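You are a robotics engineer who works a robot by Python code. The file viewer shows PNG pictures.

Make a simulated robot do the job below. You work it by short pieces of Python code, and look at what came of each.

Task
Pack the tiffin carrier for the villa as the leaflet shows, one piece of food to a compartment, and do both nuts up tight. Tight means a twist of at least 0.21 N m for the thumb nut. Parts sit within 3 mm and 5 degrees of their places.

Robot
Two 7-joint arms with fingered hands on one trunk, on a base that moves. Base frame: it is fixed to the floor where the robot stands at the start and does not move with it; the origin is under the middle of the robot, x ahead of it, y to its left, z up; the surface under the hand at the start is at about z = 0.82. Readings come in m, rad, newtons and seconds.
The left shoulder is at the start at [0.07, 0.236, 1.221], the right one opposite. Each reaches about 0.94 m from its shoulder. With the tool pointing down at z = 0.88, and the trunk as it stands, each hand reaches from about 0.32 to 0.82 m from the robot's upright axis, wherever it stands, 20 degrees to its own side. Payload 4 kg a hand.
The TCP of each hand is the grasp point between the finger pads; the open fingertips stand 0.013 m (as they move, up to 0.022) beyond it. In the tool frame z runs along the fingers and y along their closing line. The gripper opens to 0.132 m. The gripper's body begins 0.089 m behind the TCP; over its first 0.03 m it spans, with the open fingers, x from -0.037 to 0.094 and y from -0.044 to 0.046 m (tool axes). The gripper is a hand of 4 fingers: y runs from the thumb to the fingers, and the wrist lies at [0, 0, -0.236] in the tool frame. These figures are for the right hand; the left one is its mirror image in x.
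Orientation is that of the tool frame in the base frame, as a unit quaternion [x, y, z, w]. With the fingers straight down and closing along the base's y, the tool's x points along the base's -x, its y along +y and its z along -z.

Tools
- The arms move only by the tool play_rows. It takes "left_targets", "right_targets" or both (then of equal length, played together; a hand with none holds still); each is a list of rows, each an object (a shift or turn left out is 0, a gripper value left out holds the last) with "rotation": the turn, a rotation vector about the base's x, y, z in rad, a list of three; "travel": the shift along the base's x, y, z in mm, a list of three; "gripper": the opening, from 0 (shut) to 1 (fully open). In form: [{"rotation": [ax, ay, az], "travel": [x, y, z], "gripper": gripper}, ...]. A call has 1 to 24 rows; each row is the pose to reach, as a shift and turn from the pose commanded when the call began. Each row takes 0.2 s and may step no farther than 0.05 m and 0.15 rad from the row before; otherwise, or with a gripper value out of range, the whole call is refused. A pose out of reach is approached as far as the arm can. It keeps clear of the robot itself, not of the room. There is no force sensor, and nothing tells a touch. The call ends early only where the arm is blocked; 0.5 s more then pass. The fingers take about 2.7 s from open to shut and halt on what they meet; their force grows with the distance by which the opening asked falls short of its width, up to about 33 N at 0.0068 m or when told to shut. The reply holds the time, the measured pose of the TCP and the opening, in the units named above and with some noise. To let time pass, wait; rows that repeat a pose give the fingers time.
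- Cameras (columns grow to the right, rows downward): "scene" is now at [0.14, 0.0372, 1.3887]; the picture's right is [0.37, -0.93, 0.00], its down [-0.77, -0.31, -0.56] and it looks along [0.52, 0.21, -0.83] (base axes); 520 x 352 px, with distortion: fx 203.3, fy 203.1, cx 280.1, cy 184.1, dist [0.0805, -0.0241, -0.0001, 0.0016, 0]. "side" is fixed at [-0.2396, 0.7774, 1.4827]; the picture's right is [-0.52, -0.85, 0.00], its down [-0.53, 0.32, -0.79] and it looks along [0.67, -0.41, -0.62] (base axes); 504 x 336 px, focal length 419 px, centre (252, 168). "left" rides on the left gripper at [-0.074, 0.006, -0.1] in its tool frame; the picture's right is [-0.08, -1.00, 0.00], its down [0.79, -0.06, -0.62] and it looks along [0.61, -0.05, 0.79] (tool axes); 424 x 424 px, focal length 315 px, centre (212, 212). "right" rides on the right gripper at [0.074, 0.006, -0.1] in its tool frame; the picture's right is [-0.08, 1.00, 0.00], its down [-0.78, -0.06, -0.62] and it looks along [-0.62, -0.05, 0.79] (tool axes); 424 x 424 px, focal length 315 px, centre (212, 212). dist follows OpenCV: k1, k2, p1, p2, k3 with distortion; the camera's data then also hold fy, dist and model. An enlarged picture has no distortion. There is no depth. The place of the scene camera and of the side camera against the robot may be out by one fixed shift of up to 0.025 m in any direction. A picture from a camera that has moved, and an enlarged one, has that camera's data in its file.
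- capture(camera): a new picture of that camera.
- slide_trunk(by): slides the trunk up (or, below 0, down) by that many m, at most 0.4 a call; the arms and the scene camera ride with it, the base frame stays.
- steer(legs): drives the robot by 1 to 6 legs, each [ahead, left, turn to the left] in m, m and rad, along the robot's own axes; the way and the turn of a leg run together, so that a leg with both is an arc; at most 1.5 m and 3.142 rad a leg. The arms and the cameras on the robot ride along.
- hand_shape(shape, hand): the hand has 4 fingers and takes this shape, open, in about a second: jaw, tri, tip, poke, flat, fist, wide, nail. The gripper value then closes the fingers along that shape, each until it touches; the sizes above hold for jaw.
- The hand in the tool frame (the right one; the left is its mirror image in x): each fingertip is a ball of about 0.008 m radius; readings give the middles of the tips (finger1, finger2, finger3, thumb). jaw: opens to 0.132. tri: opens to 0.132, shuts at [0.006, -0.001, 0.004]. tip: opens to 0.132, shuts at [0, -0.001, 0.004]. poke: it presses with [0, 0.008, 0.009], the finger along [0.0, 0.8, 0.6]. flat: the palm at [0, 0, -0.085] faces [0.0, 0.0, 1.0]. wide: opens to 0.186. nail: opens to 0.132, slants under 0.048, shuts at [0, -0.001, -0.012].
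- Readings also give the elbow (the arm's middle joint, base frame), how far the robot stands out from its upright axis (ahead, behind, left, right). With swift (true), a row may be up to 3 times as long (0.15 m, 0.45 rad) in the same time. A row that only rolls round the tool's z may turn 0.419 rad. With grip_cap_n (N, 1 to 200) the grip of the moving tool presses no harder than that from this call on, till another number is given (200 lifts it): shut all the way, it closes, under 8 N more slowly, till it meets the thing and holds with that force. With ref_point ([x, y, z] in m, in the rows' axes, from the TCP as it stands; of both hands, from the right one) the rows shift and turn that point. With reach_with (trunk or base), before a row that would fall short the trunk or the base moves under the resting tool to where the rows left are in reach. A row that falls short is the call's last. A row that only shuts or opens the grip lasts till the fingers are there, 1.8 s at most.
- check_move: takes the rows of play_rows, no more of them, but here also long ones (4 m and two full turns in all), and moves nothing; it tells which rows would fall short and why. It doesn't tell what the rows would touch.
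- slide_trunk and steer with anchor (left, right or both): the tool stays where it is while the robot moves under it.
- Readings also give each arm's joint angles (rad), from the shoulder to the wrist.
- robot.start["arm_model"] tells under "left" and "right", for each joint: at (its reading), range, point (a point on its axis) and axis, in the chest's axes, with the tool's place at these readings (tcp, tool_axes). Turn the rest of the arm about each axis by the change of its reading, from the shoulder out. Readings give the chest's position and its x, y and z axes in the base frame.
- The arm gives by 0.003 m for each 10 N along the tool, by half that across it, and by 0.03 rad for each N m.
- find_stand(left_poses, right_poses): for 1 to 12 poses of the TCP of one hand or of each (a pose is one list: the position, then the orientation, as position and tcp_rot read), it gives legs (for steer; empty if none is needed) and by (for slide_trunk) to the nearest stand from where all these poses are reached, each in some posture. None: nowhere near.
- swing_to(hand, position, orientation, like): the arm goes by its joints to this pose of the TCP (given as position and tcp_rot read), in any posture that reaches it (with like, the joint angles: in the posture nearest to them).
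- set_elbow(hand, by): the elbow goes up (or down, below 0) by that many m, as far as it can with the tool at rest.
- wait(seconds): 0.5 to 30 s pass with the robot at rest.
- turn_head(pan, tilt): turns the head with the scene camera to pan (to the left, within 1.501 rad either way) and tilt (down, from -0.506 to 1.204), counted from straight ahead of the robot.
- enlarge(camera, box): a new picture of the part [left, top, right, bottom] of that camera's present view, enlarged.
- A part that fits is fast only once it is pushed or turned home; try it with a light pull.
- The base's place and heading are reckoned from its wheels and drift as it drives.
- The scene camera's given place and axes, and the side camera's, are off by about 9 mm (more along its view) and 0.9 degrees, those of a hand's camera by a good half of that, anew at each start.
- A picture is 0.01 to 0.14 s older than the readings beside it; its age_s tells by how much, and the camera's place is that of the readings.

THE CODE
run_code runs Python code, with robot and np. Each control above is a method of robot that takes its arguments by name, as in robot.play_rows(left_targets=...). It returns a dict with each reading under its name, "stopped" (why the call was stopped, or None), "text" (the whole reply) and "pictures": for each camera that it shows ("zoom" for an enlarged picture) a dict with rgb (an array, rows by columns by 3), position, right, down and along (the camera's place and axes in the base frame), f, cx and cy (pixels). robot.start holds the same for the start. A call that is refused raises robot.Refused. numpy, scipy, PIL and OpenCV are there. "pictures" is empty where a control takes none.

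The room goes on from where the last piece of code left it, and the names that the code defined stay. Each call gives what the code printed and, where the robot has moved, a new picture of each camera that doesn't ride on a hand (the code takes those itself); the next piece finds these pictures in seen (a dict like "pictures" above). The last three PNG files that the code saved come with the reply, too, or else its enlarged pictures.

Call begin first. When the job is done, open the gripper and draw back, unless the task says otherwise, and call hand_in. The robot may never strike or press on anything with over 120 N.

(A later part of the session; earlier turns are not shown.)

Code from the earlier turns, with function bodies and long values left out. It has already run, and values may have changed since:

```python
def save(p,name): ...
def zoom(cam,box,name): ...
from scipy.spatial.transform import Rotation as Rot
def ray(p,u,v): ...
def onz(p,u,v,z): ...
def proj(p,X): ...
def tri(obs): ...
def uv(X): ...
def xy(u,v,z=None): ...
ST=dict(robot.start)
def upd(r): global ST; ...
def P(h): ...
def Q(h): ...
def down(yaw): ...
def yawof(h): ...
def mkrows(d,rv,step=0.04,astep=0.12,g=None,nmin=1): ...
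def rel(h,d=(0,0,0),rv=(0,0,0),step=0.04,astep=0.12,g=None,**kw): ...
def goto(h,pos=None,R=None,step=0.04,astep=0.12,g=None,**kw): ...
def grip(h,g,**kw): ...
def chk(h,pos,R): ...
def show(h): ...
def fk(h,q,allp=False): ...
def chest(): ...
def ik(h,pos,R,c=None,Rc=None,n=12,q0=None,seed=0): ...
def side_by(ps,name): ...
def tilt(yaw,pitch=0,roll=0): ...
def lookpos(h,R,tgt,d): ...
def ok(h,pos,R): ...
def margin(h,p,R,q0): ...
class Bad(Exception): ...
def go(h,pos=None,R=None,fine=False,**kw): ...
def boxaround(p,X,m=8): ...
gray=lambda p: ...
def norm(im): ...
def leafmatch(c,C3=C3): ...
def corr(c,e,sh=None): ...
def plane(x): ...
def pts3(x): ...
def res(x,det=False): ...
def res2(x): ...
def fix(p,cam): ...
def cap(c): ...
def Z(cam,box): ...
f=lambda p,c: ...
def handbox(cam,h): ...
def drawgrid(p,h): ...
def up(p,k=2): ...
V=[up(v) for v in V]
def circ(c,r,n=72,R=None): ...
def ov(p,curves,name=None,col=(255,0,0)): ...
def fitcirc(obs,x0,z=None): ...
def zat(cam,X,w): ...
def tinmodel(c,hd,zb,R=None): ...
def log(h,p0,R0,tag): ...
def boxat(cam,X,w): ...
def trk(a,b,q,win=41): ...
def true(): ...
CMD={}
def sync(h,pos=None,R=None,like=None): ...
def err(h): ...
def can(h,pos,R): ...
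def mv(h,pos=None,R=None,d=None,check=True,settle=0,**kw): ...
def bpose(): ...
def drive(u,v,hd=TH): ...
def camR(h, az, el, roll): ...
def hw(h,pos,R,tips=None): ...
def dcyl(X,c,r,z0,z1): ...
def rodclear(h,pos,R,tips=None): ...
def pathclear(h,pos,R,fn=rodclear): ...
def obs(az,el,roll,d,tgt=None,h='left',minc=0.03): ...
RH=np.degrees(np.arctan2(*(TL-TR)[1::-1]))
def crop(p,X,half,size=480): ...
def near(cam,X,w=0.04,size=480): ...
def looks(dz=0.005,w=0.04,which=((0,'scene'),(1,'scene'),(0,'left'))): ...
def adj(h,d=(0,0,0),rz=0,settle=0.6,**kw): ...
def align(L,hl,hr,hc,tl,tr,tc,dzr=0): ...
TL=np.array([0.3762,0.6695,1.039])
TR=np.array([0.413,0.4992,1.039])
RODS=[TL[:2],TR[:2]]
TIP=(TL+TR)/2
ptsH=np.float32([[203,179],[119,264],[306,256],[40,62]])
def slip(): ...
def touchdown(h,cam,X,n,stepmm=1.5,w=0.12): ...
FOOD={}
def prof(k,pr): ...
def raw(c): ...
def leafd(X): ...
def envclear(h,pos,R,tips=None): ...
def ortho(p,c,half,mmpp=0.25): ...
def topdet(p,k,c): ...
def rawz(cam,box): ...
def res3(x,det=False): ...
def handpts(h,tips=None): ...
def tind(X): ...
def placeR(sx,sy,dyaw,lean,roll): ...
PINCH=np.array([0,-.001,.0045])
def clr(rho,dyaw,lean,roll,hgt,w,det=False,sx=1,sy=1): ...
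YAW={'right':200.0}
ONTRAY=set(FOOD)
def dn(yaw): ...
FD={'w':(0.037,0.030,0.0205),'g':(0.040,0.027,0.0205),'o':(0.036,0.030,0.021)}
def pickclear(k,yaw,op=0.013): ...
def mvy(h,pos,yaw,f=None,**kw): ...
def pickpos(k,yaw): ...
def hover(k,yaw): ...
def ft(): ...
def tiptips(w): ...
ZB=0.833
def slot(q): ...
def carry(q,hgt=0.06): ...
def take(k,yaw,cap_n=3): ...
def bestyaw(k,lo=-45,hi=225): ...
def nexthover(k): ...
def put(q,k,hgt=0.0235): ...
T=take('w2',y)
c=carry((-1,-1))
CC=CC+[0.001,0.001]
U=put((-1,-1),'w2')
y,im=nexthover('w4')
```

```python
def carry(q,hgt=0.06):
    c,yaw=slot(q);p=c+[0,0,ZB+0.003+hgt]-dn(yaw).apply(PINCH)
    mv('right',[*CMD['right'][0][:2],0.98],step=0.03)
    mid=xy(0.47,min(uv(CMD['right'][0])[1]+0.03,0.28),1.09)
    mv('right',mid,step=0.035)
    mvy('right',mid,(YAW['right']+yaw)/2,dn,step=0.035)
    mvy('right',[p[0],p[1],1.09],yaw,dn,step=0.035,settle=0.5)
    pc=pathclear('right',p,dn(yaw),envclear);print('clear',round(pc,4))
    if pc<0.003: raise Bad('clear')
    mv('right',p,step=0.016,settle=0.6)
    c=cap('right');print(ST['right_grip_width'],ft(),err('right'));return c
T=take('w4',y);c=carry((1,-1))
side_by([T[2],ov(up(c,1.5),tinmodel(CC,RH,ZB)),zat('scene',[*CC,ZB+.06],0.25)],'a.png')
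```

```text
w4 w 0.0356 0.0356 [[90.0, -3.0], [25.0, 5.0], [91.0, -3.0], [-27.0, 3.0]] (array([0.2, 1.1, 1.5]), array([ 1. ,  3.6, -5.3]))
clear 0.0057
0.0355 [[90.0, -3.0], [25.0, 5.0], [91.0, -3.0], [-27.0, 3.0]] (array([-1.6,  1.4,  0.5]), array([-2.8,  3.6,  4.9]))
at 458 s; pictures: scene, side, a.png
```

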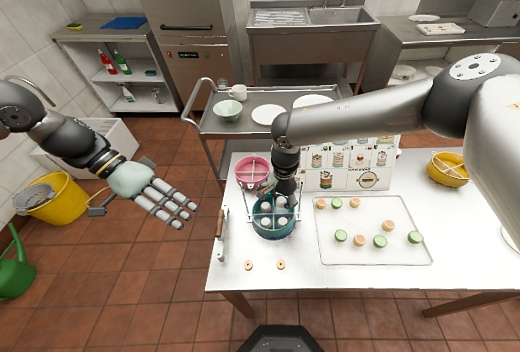

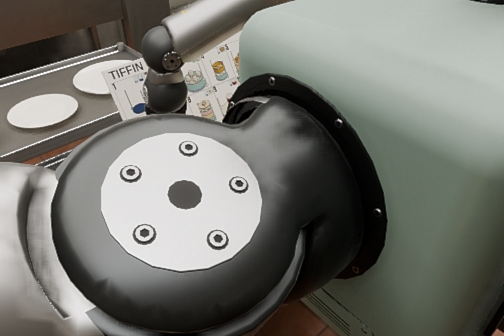

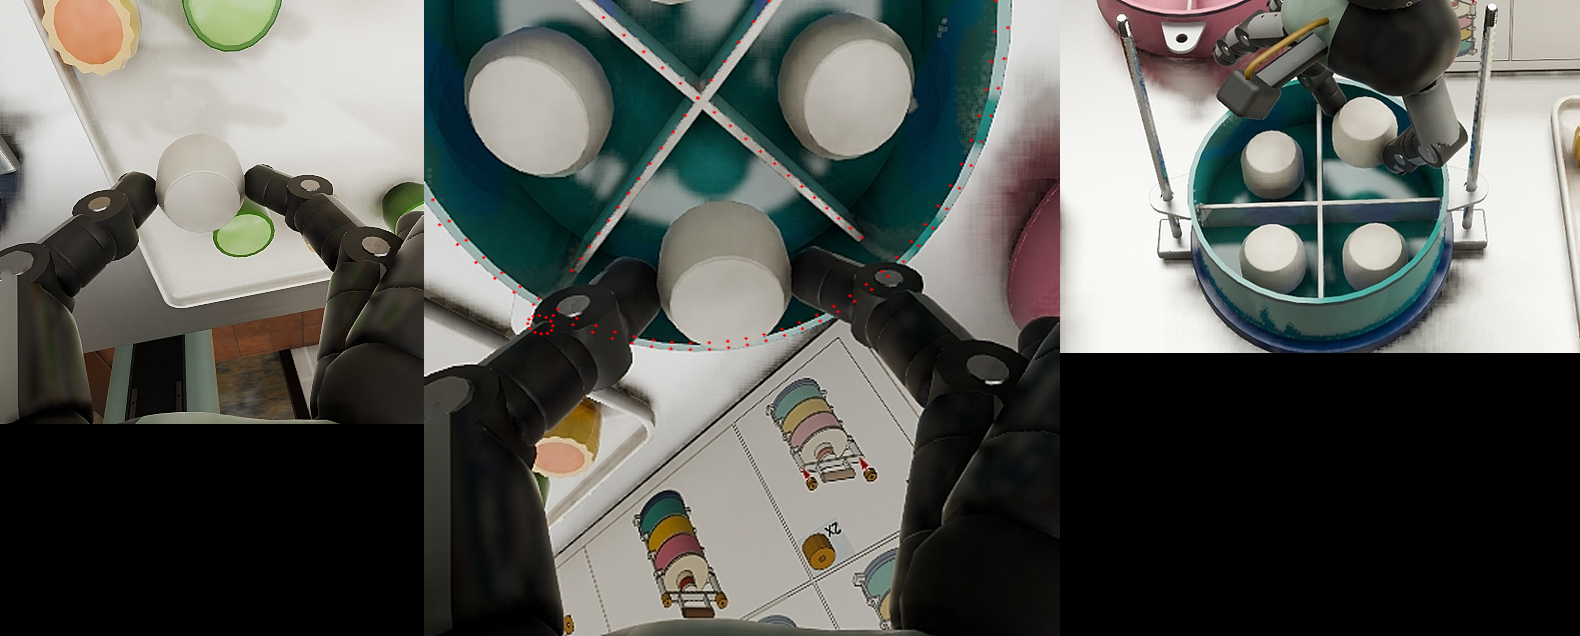

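```python
U=put((1,-1),'w4')
mvy('right',xy(0.45,0.27,1.13),90,down)
side_by(U+[zat('scene',[*CC,ZB+.03],0.25)],'a.png')
upd(robot.hand_shape(shape='wide',hand='right'))
LPARK=lambda: np.array([*(bpose()[:2]+Rot.from_euler('z',bpose()[2]).apply([0.5,0.27,0])[:2]),1.19])
print(pathclear('left',LPARK(),down(170),envclear),can('left',LPARK(),down(170))[:200])
print('col',onz(V[2],755,385,0.22),onz(V[2],815,200,0.22))
```

```text
down [-1.35  1.05 -0.1 ] (array([ 0.5,  0.7, -0.3]), array([-2.8,  3.6,  4.9])) 0.035 [[90.0, -3.0], [25.0, 5.0], [91.0, -3.0], [-27.0, 3.0]]
open 0.0401 [[90.0, -3.0], [27.0, 5.0], [91.0, -3.0], [-29.0, 4.0]]
0.13484556187147845 every row is in reach
left fingertips at the last pose, as now bent (base frame): [[0.297, 0.751, 1.185], [0.319, 0.747, 1.185], [0.342, 0.743, 1.185], [0.345, 0.895, 1.186]]
col [-0.075   0.1369  0.22  ] [-0.0753 -0.1215  0.22  ]
at 472 s; pictures: scene, side, a.png
```

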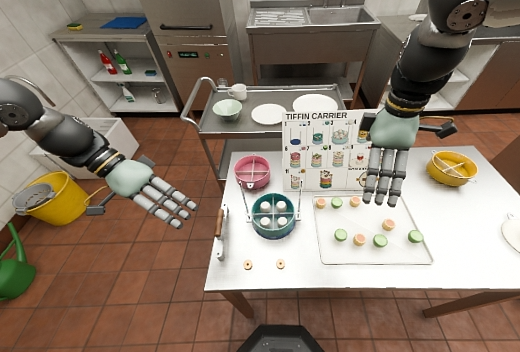

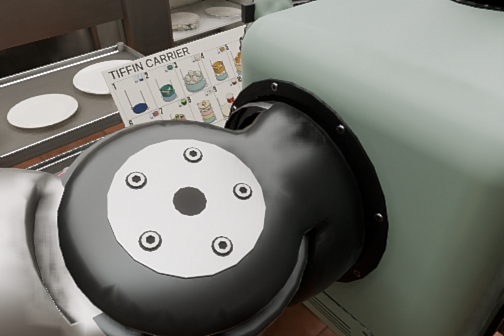

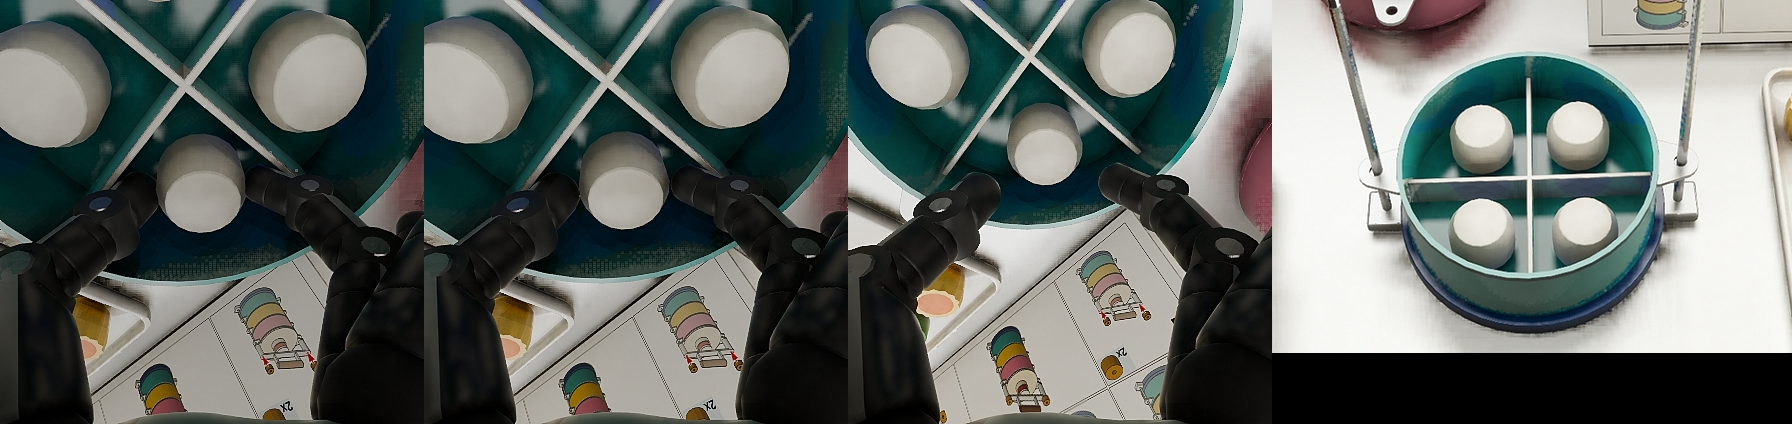

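```python
mv('left',LPARK(),down(170))
def drive(u,v,hd=None):
    b=bpose();t=xy(u,v)
    if hd is not None and abs(hd-b[2])>0.01: upd(robot.steer(legs=[[0,0,float(hd-b[2])]]))
    b1=bpose();d=Rot.from_euler('z',-b1[2]).apply([*(t-b1[:2]),0])
    r=upd(robot.steer(legs=[[float(d[0]),float(d[1]),0]]))
    upd(robot.wait(seconds=1));b2=bpose();Rz=Rot.from_euler('z',b2[2]-b[2])
    for h in CMD:
        p,R=CMD[h];CMD[h]=(Rz.apply(p-[b[0],b[1],0])+[b2[0],b2[1],0],Rz*R)
    print('base',b2,uv(b2),[err(h) for h in CMD])
drive(-0.04,0.04);drive(0.10,0.04)
for h in CMD: sync(h,*CMD[h])
YC=xy(0.702,-0.202,0.86);V=[]
for yaw,pi,d in [(90,10,0.27),(10,15,0.27)]:
    R=tilt(yaw,pi);p=lookpos('right',R,YC,d);print(uv(p),p[2])
    mv('right',p,R,settle=0.6);V.append(up(cap('right')))
side_by(V,'a.png')
```

```text
base [-0.0454  0.0244  0.142 ] [-0.0407  0.0316] [(array([-1. ,  5.3,  0. ]), array([ 1.4,  4.2, -1.3])), (array([-4.1,  5.6,  0.4]), array([-2.2, -1.8, -1.7]))]
base [0.0933 0.0588 0.142 ] [0.1018 0.0424] [(array([-3.1,  4.8,  0.1]), array([2.9, 5.6, 1.5])), (array([-6.8,  5. ,  1.9]), array([-2.2, -1.8,  0.3]))]
[ 0.6827 -0.2714] 0.9864930050453218
[ 0.6416 -0.195 ] 0.9922528362564917
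at 490 s; pictures: scene, side, a.png
```

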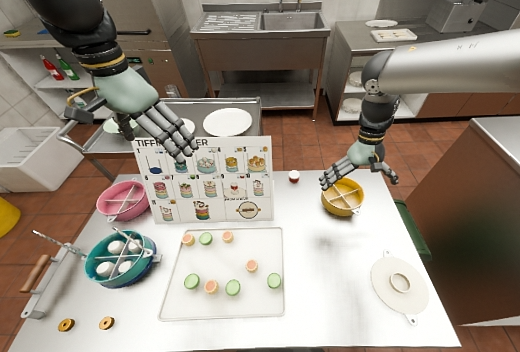

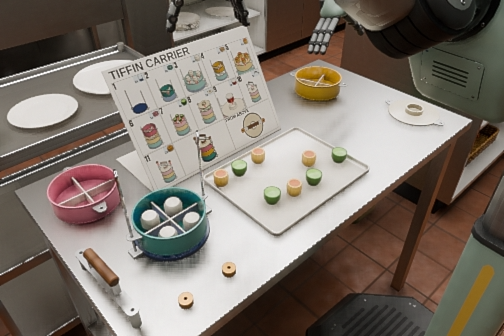

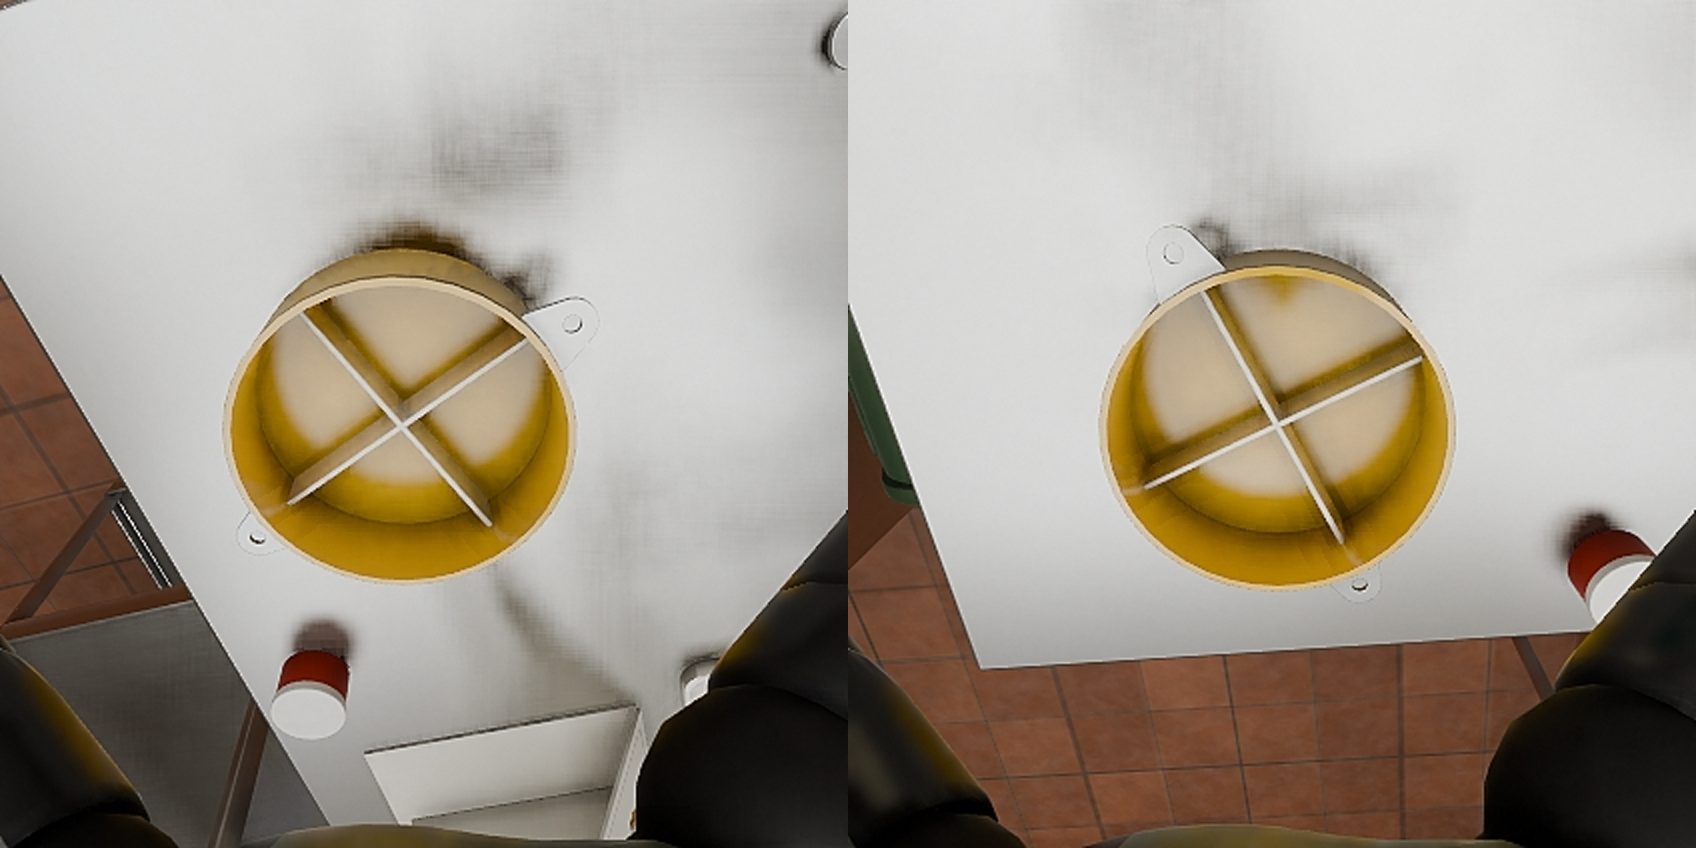

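```python
a=tri([(V[0],573,323),(V[1],1173-848,252)]);b=tri([(V[0],257,538),(V[1],1359-848,583)]);c=tri([(V[0],402,426),(V[1],1276-848,426)]);print(a,b,c,np.linalg.norm(a[0]-b[0]))
YEL=((a[0]+b[0])/2)[:2];hd=np.degrees(np.arctan2(*(b[0]-a[0])[1::-1]));print(YEL,hd)
YAW['right']=10
mvy('right',[*YEL,0.97],hd+135)
mv('right',[*YEL,0.90],step=0.02,settle=0.6);print(err('right'))
ZT=0.820
side_by([ov(up(cap('right')),tinmodel(YEL,hd,ZT))],'a.png')
```

```text
(array([ 0.6587, -0.1202,  0.8602]), [0.0001, 0.0001]) (array([ 0.8072, -0.0243,  0.8605]), [0.0004, 0.0004]) (array([ 0.733 , -0.0727,  0.8485]), [0.0002, 0.0002]) 0.176763427126262
[ 0.7329 -0.0723] 32.843319103514794
(array([2.8, 0.3, 0.2]), array([-2. ,  0.2, -2.3]))
at 497 s; pictures: scene, side, a.png
```

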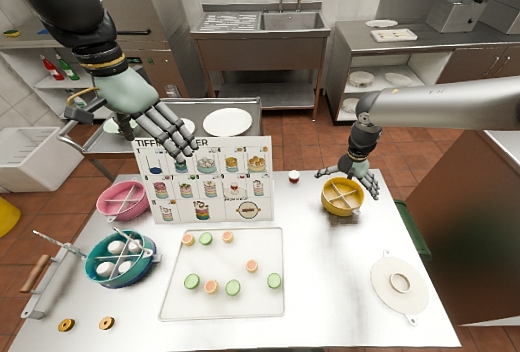

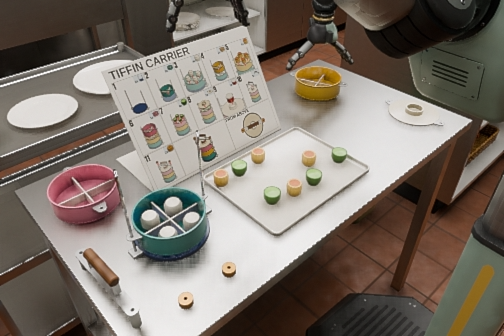

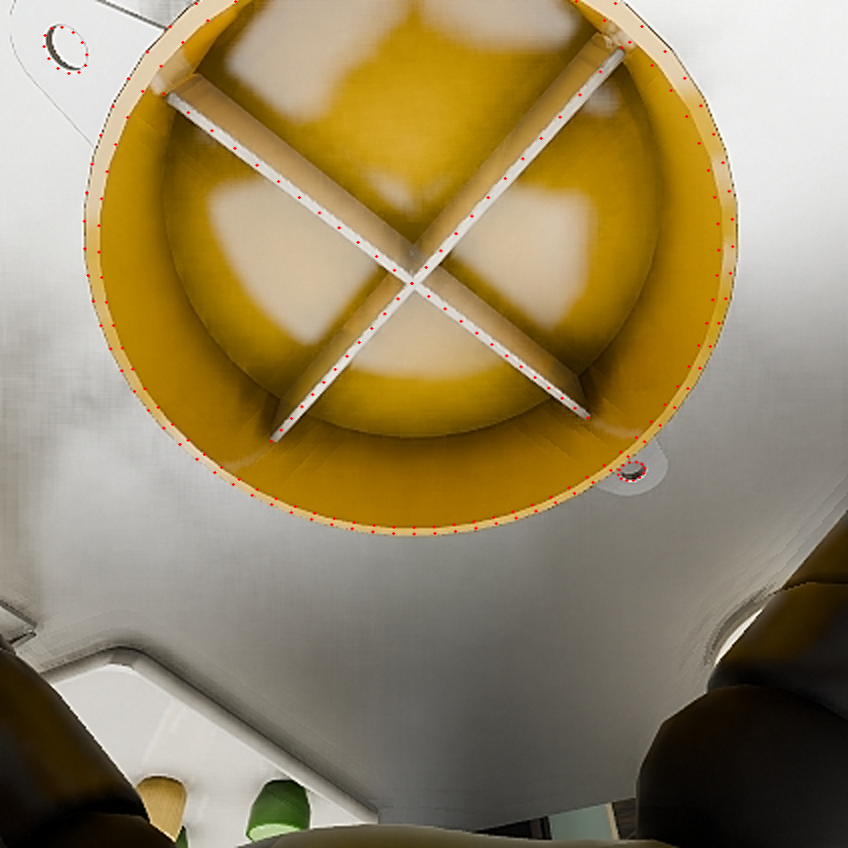

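```python
def trim(h,k=0.75):
    p,R=CMD[h];e=P(h)-p;CMD[h]=(p+k*e,R);return np.round(e*1000,1)
mv('right',[*YEL,0.885],step=0.015,settle=0.5);print(trim('right'))
mv('right',[*YEL,0.854],step=0.01,settle=0.5);print(err('right'));A=ov(cap('right'),tinmodel(YEL,hd,ZT))
grip('right',0.86,grip_cap_n=20)
print(grip('right',0.6));upd(robot.wait(seconds=0.8));print(ST['right_grip_width'],ft());B=cap('right')
mv('right',d=[0,0,0.04],step=0.01,settle=0.5);print(err('right'),ST['right_grip_width'],ft())
side_by([A,B,cap('right'),zat('side',[*YEL,0.89],0.3)],'a.png')
```

```text
[1.2 1.3 0.1]
(array([-0.4, -1. ,  1.9]), array([-2. ,  0.2, -2.3]))
0.1499
0.1514 [[80.0, 2.0], [83.0, -0.0], [78.0, 2.0], [-82.0, -2.0]]
(array([-0.2,  0.5,  1.5]), array([-1.8,  2.2, -2.3])) 0.1512 [[79.0, 2.0], [83.0, -0.0], [78.0, 2.0], [-82.0, -2.0]]
at 505 s; pictures: scene, side, a.png
```

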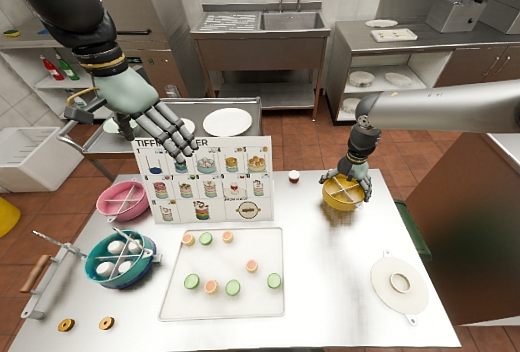

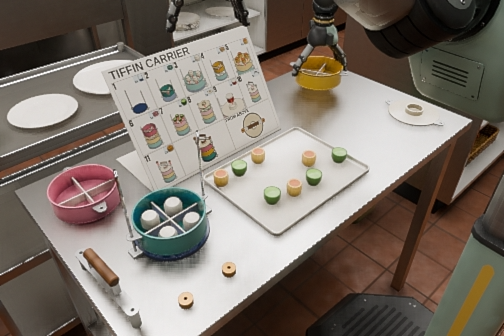

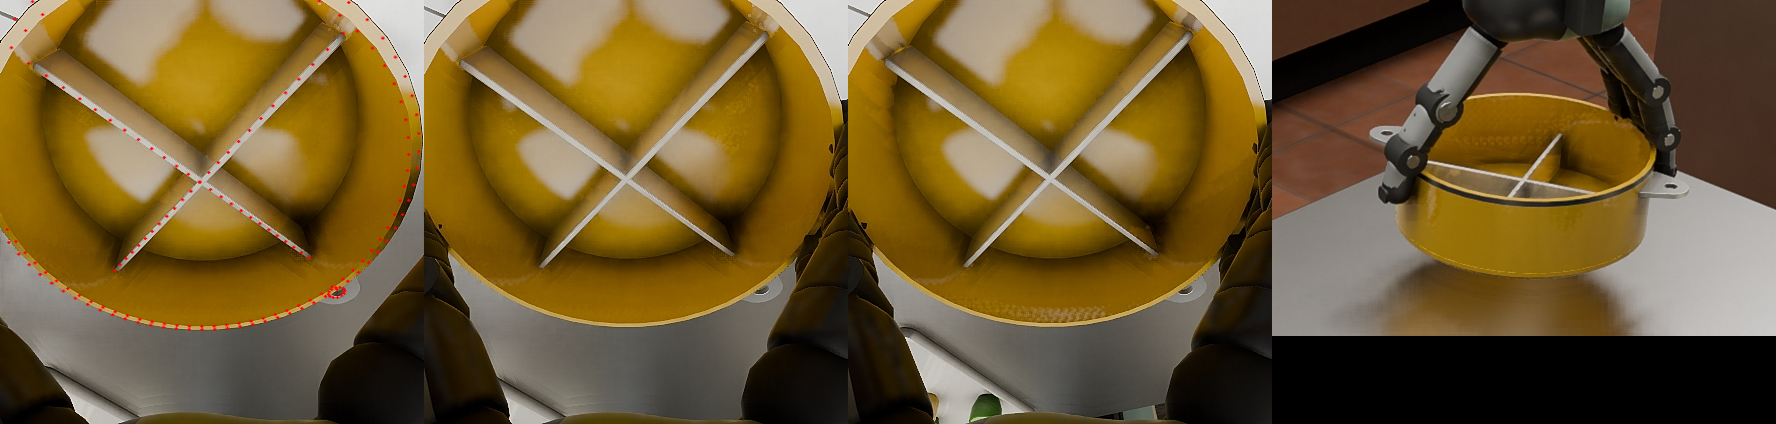

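```python
def rob(f,l,z):
    b=bpose();return np.array([*(b[:2]+Rot.from_euler('z',b[2]).apply([f,l,0])[:2]),z])
mv('right',d=[-0.02,0,0.12],step=0.03)
mvy('right',rob(0.5,-0.2,1.14),170,step=0.03,astep=0.1)
drive(-0.04,0.04);drive(-0.04,0.50,0.155)
for h in CMD: sync(h,*CMD[h])
print(obs(-70,20,-45,.36,minc=0.04));print(obs(-35,20,-90,.34))
def tipsview():
    L=[near('scene',TL,0.06),near('scene',TR,0.06),near('left',TL,0.06),near('left',TR,0.06)]
    side_by([ov(l,[circ(t,0.002,12)]) for l,t in zip(L,[TL,TR,TL,TR])],'a.png');return L
L=tipsview()
```

```text
base [-0.0457  0.0328  0.145 ] [-0.0396  0.04  ] [(array([ 1.2, -6. ,  0. ]), array([ -4.2,  -1.6, -10.7])), (array([ 4.4, -3.2, -1. ]), array([-2.2, -1.8, -6.7]))]
base [-0.1219  0.4726  0.155 ] [-0.0414  0.4863] [(array([ 1.8, -7.1,  0.4]), array([ -2.2,  -1.8, -12.7])), (array([ 4.7, -2.5,  0. ]), array([-0. , -0. , -6.7]))]
0.143797343478489
0.1319680569993565
at 524 s; pictures: scene, side, a.png
```

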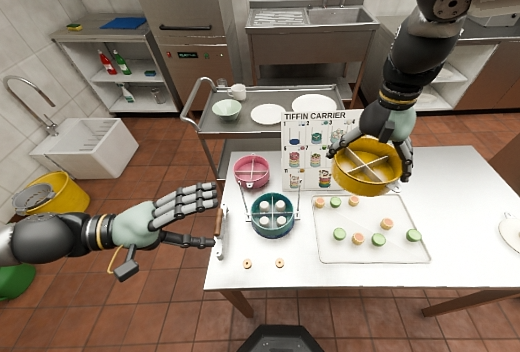

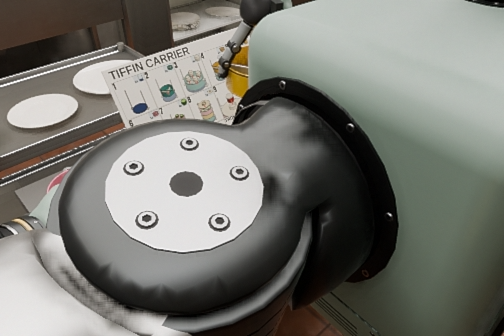

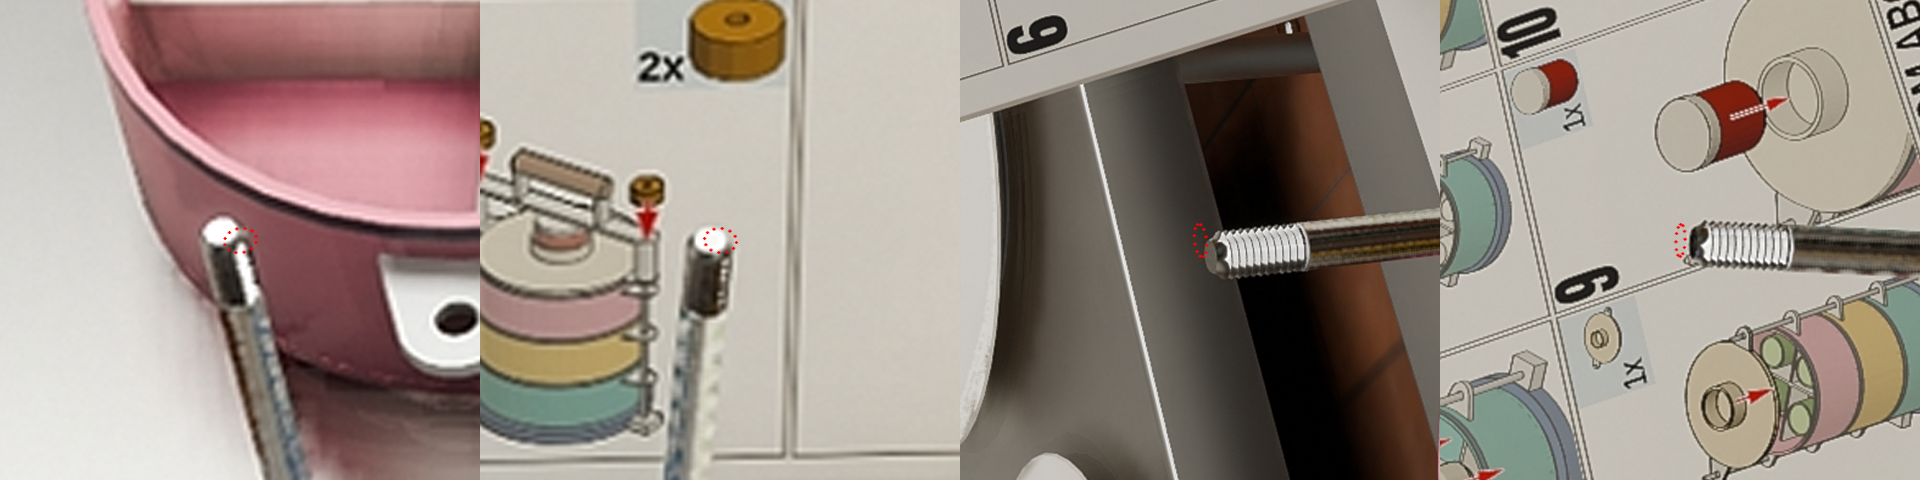

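```python
def settips(L,a,b,c,d):
    global TL,TR,TIP,RODS,RH
    l=tri([(L[0],*a),(L[2],*c)]);r=tri([(L[1],*b),(L[3],*d)]);print(l,r,np.linalg.norm(l[0]-r[0]))
    TL,TR=l[0],r[0];TIP=(TL+TR)/2;RODS=[TL[:2],TR[:2]];RH=np.degrees(np.arctan2(*(TL-TR)[1::-1]));print(TIP,RH)
settips(L,(222,234),(231,239),(252,257),(256,243))
mvy('right',[TIP[0]-.001,TIP[1]-.003,1.13],RH+135,step=0.03,astep=0.1)
mv('right',[*CMD['right'][0][:2],1.085],step=0.02,settle=0.5)
mv('right',[*CMD['right'][0][:2],1.052],step=0.01,settle=0.8);print(err('right'))
L=looks(dz=0.008)
```

```text
(array([0.3773, 0.672 , 1.0378]), [0.0006, 0.0006]) (array([0.4136, 0.4999, 1.0373]), [0.0008, 0.0008]) 0.17586484932076446
[0.3954 0.5859 1.0376] 101.91613680960907
(array([-0.6,  0.3, -0.6]), array([-1.8, -1. , -3.5]))
at 531 s; pictures: scene, side, a.png
```

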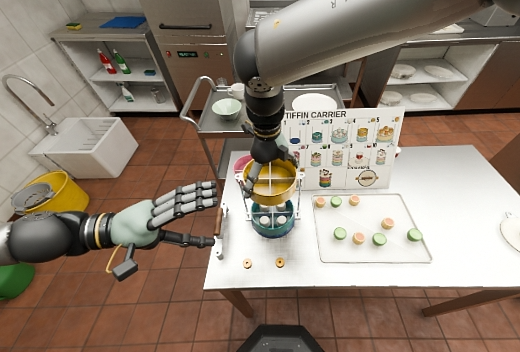

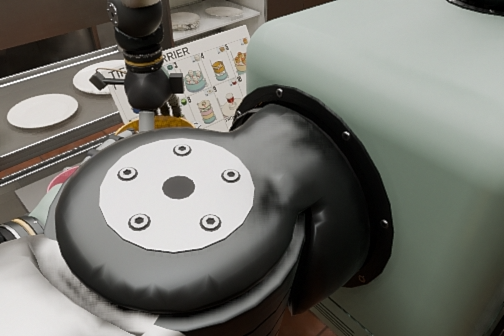

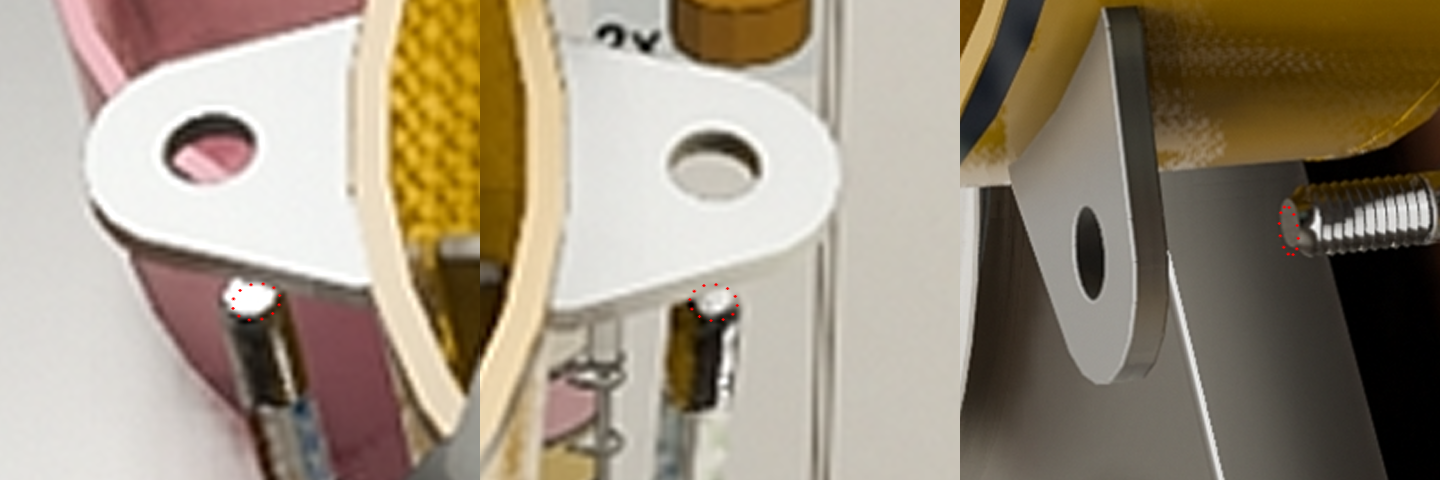

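```python
d,rz=align(L,(210,149),(235,165),(129,253),(250,297),(231,299),(330,222))
adj('right',(d[0],d[1],d[2]+5),rz,step=0.004)
L=looks(dz=0.003)
```

```text
res [0.0007, 0.0007] [0.0006, 0.0006] tip [0.3769 0.6719 1.0381] dL [ -0.9243  -0.6142 -17.8032] dR [  0.8493  -0.869  -17.8032] rz 0.0096 span 0.17606371192460427
at 532 s; pictures: scene, side, a.png
```

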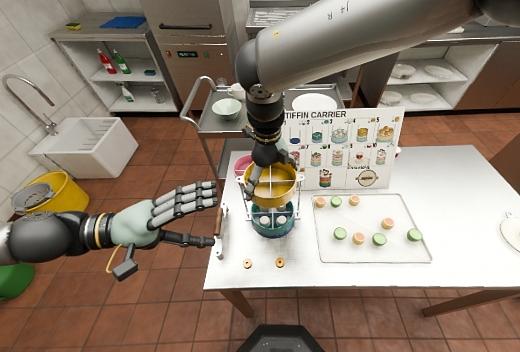

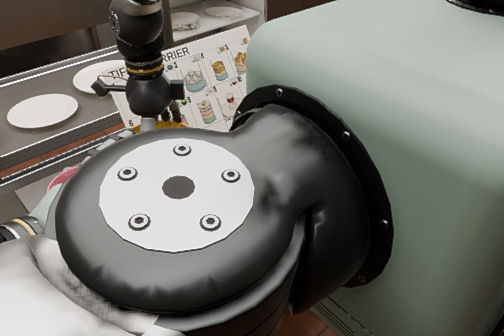

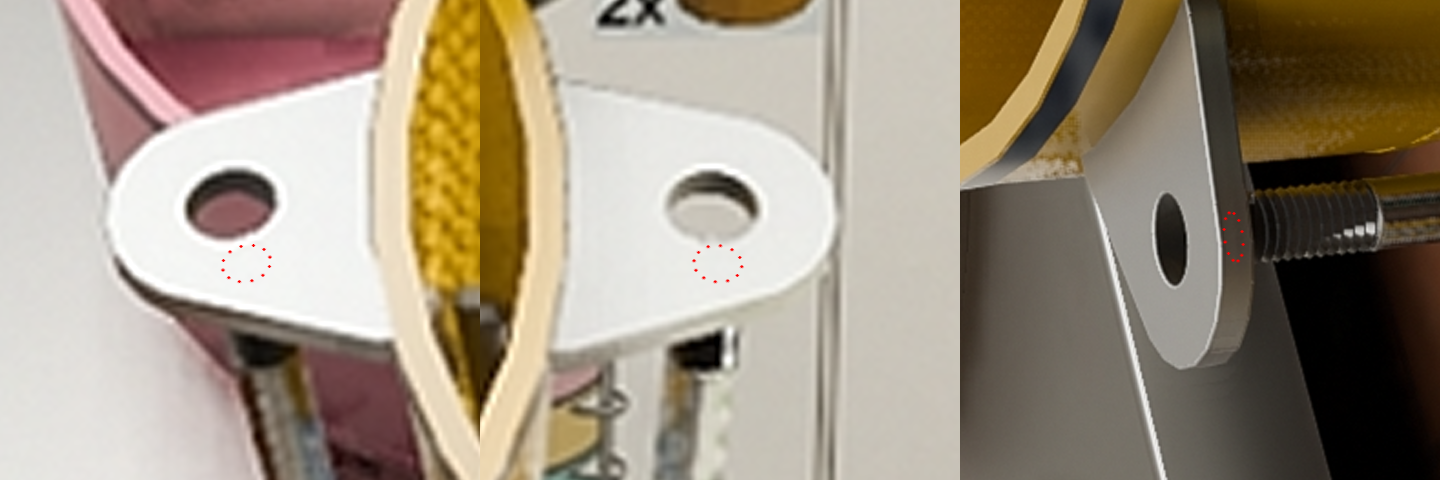

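```python
d,rz=align(L,(231,204),(233,204),(211,239),(238,259),(233,259),(275,228))
adj('right',(d[0]*0.8,d[1]*0.8,0),rz*0.8)
adj('right',(0,0,d[2]-4),0,step=0.0015)
print(err('right'))
L=looks(dz=0.0)
```

```text
res [0.0007, 0.0007] [0.0007, 0.0007] tip [0.3767 0.672  1.0382] dL [-1.5297 -0.139  -5.2763] dR [-1.4455 -0.5359 -5.2763] rz 0.0 span 0.17600841200233913
(array([ 0. , -0.3, -0.4]), array([-4.5, -0.2, -1.4]))
at 536 s; pictures: scene, side, a.png
```

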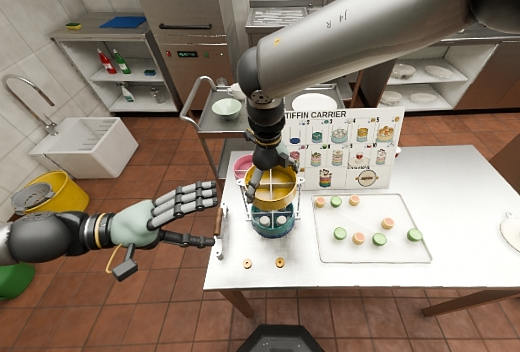

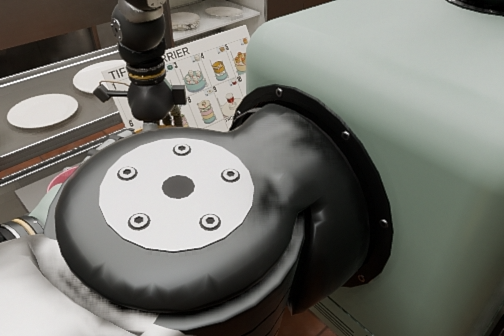

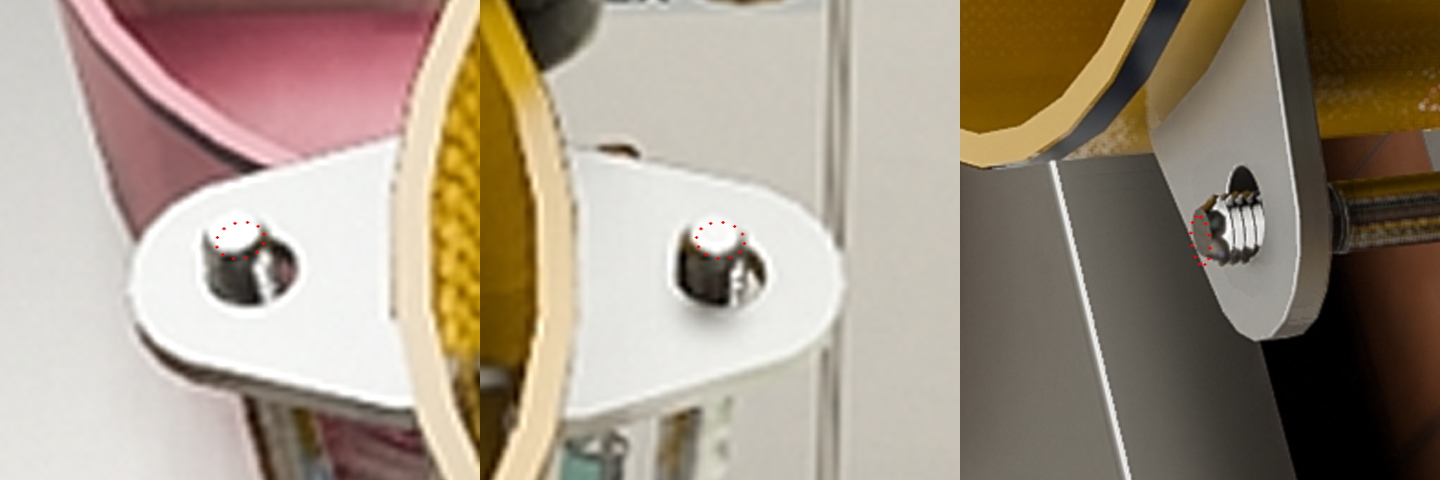

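```python
adj('right',(0.3,0.8,0))
ref=cap('right')
def slip(): return float(np.round(np.median(np.linalg.norm(trk(ref,cap('right'),ptsH,21)-ptsH,axis=1)),1))
for z in (1.01,0.98,0.95,0.927):
    mv('right',[*CMD['right'][0][:2],z],step=0.006,settle=0.5);e=err('right');sl=slip();print(z,e,sl)
    if sl>5 or e[0][2]>3: raise Bad('stuck')
Xd=np.array([*(TIP[:2]+0.072*np.array([np.sin(np.radians(RH-90)),-np.cos(np.radians(RH-90))])),0.927-.036+0.0275])
A,B=touchdown('right','left',Xd,9,w=0.08)
side_by([ov(A,[[Xd]]),B,zat('left',[*TIP[:2],0.88],0.22)],'a.png')
```

```text
1.01 (array([-0.3, -0.4, -1.1]), array([-4.5, -0.2,  0.4])) 1.899999976158142
0.98 (array([ 1.3, -1.8,  0.6]), array([-4.5, -0.2, -1.4])) 1.7999999523162842
0.95 (array([0.6, 1.7, 1.1]), array([-4.5, -0.2,  0.4])) 0.699999988079071
0.927 (array([-1.2, -0. ,  1.6]), array([-4.5, -0.2,  3.1])) 0.800000011920929
0.9255 cmd 1.5 moved 1.6 [-0.6 -0.   2.5]
0.924 cmd 3.0 moved 1.96 [1.2 0.4 0.3]
0.9225 cmd 4.5 moved 3.46 [ 1.  -0.   1.5]
0.921 cmd 6.0 moved 4.79 [ 1.3 -0.6  0.4]
0.9195 cmd 7.5 moved 2.57 [ 0.  -0.   0.4]
at 550 s; pictures: scene, side, a.png
```

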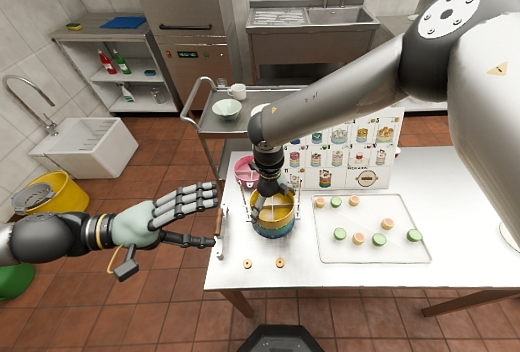

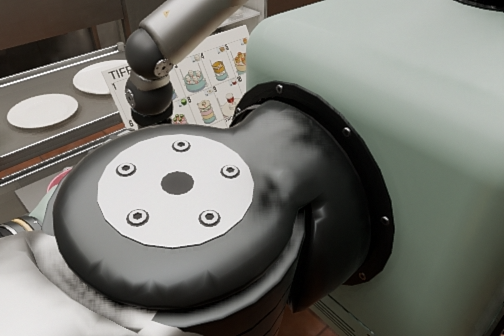

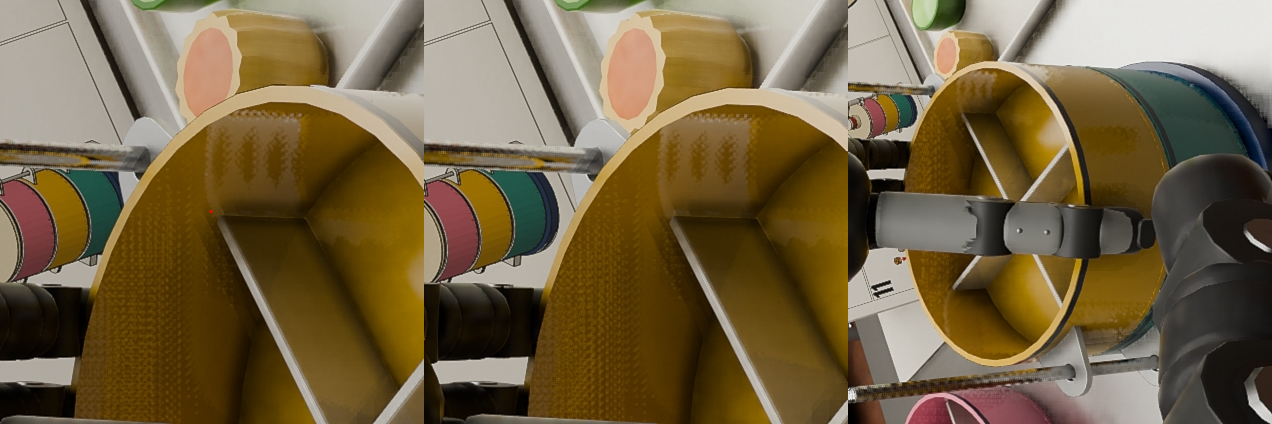

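```python
Xd=onz(B,672-424,217,0.9195-0.037+0.0275)
A,B=touchdown('right','left',Xd,4,w=0.08)
side_by([ov(A,[[Xd]]),B,zat('left',[*TIP[:2],0.88],0.22)],'a.png')
```

```text
0.918 cmd 1.5 moved 0.94 [0.2 0.2 1.3]
0.9165 cmd 3.0 moved 0.75 [0.2 0.5 2.6]
at 552 s; pictures: scene, side, a.png
```

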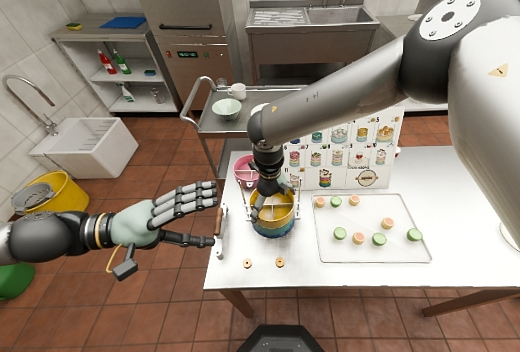

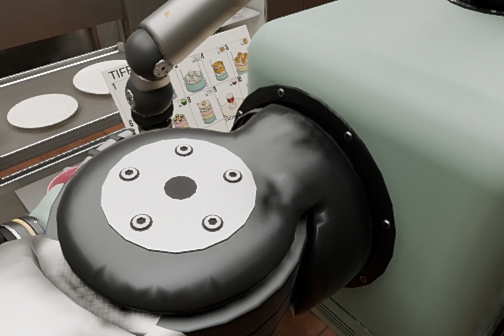

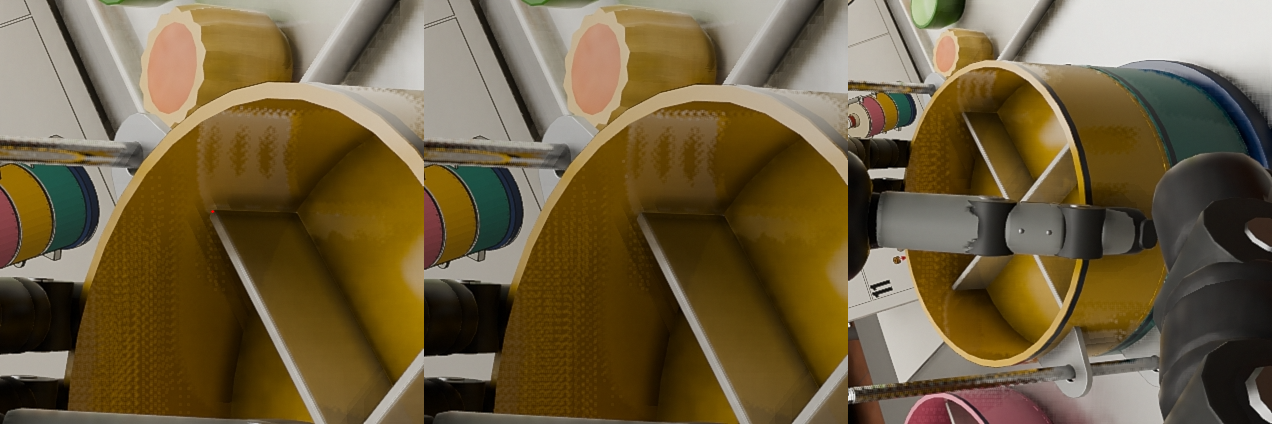

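```python
adj('right',(0,0,1.5))
print(grip('right',0.93));upd(robot.wait(seconds=0.5));print(CMD['right'][0])
mv('right',d=[0,0,0.04],step=0.01,settle=0.5);W=[cap('right')]
mv('right',[*CMD['right'][0][:2],1.09],step=0.02)
ZB=0.882
Lq=zat('left',[*TIP[:2],0.89],0.24)
print(obs(-65,30,-45,0.40,tgt=[*TIP[:2],0.95]))
mvy('right',[TIP[0],TIP[1]-.02,1.08],100,settle=0.6);W.append(cap('right'))
W=[up(w) for w in W];side_by([ov(w,tinmodel(CC,RH,ZB)) for w in W],'a.png');side_by([up(Lq,1.5),up(zat('scene',[*CC,0.88],0.28),1.5)],'b.png')
def resurvey(views=((100,15,0.3),(20,12,0.3))):
    obsv={k:[] for k in ONTRAY}
    mvy('right',xy(0.46,0.25,1.09),100)
    for yaw,pi,d in views:
        R=tilt(yaw,pi);p=lookpos('right',R,xy(.47,.19,.85),d);assert pathclear('right',p,R,envclear)>0.03
        mv('right',p,R,settle=0.6);YAW['right']=yaw;c=cap('right')
        for k in ONTRAY:
            r=topdet(c,k,FOOD[k])
            if r is not None: obsv[k].append(onz(c,*r[0],FOOD[k][2]))
    for k in sorted(ONTRAY):
        if obsv[k]: n=np.mean(obsv[k],0);print(k,np.round((np.array(obsv[k])-FOOD[k])[:,:2]*1000,1).tolist());FOOD[k]=n
        else: print(k,'NOT FOUND')
resurvey()
```

```text
0.1731
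[0.3935 0.5827 0.918 ]
0.15248812329938932
g1 [[0.5, 2.6], [-0.8, 0.4]]
g2 [[0.2, 2.8], [-0.9, 0.5]]
g3 [[-0.1, 3.1], [-1.1, 0.5]]
g4 [[0.4, 3.4], [-1.1, 0.6]]
o1 [[0.4, 2.9], [-0.9, 0.5]]
o2 [[0.2, 2.8], [-1.1, 0.6]]
o3 [[0.4, 3.3], [-0.9, 0.7]]
o4 [[0.3, 3.5], [-1.1, 0.6]]
at 575 s; pictures: scene, side, a.png, b.png
```

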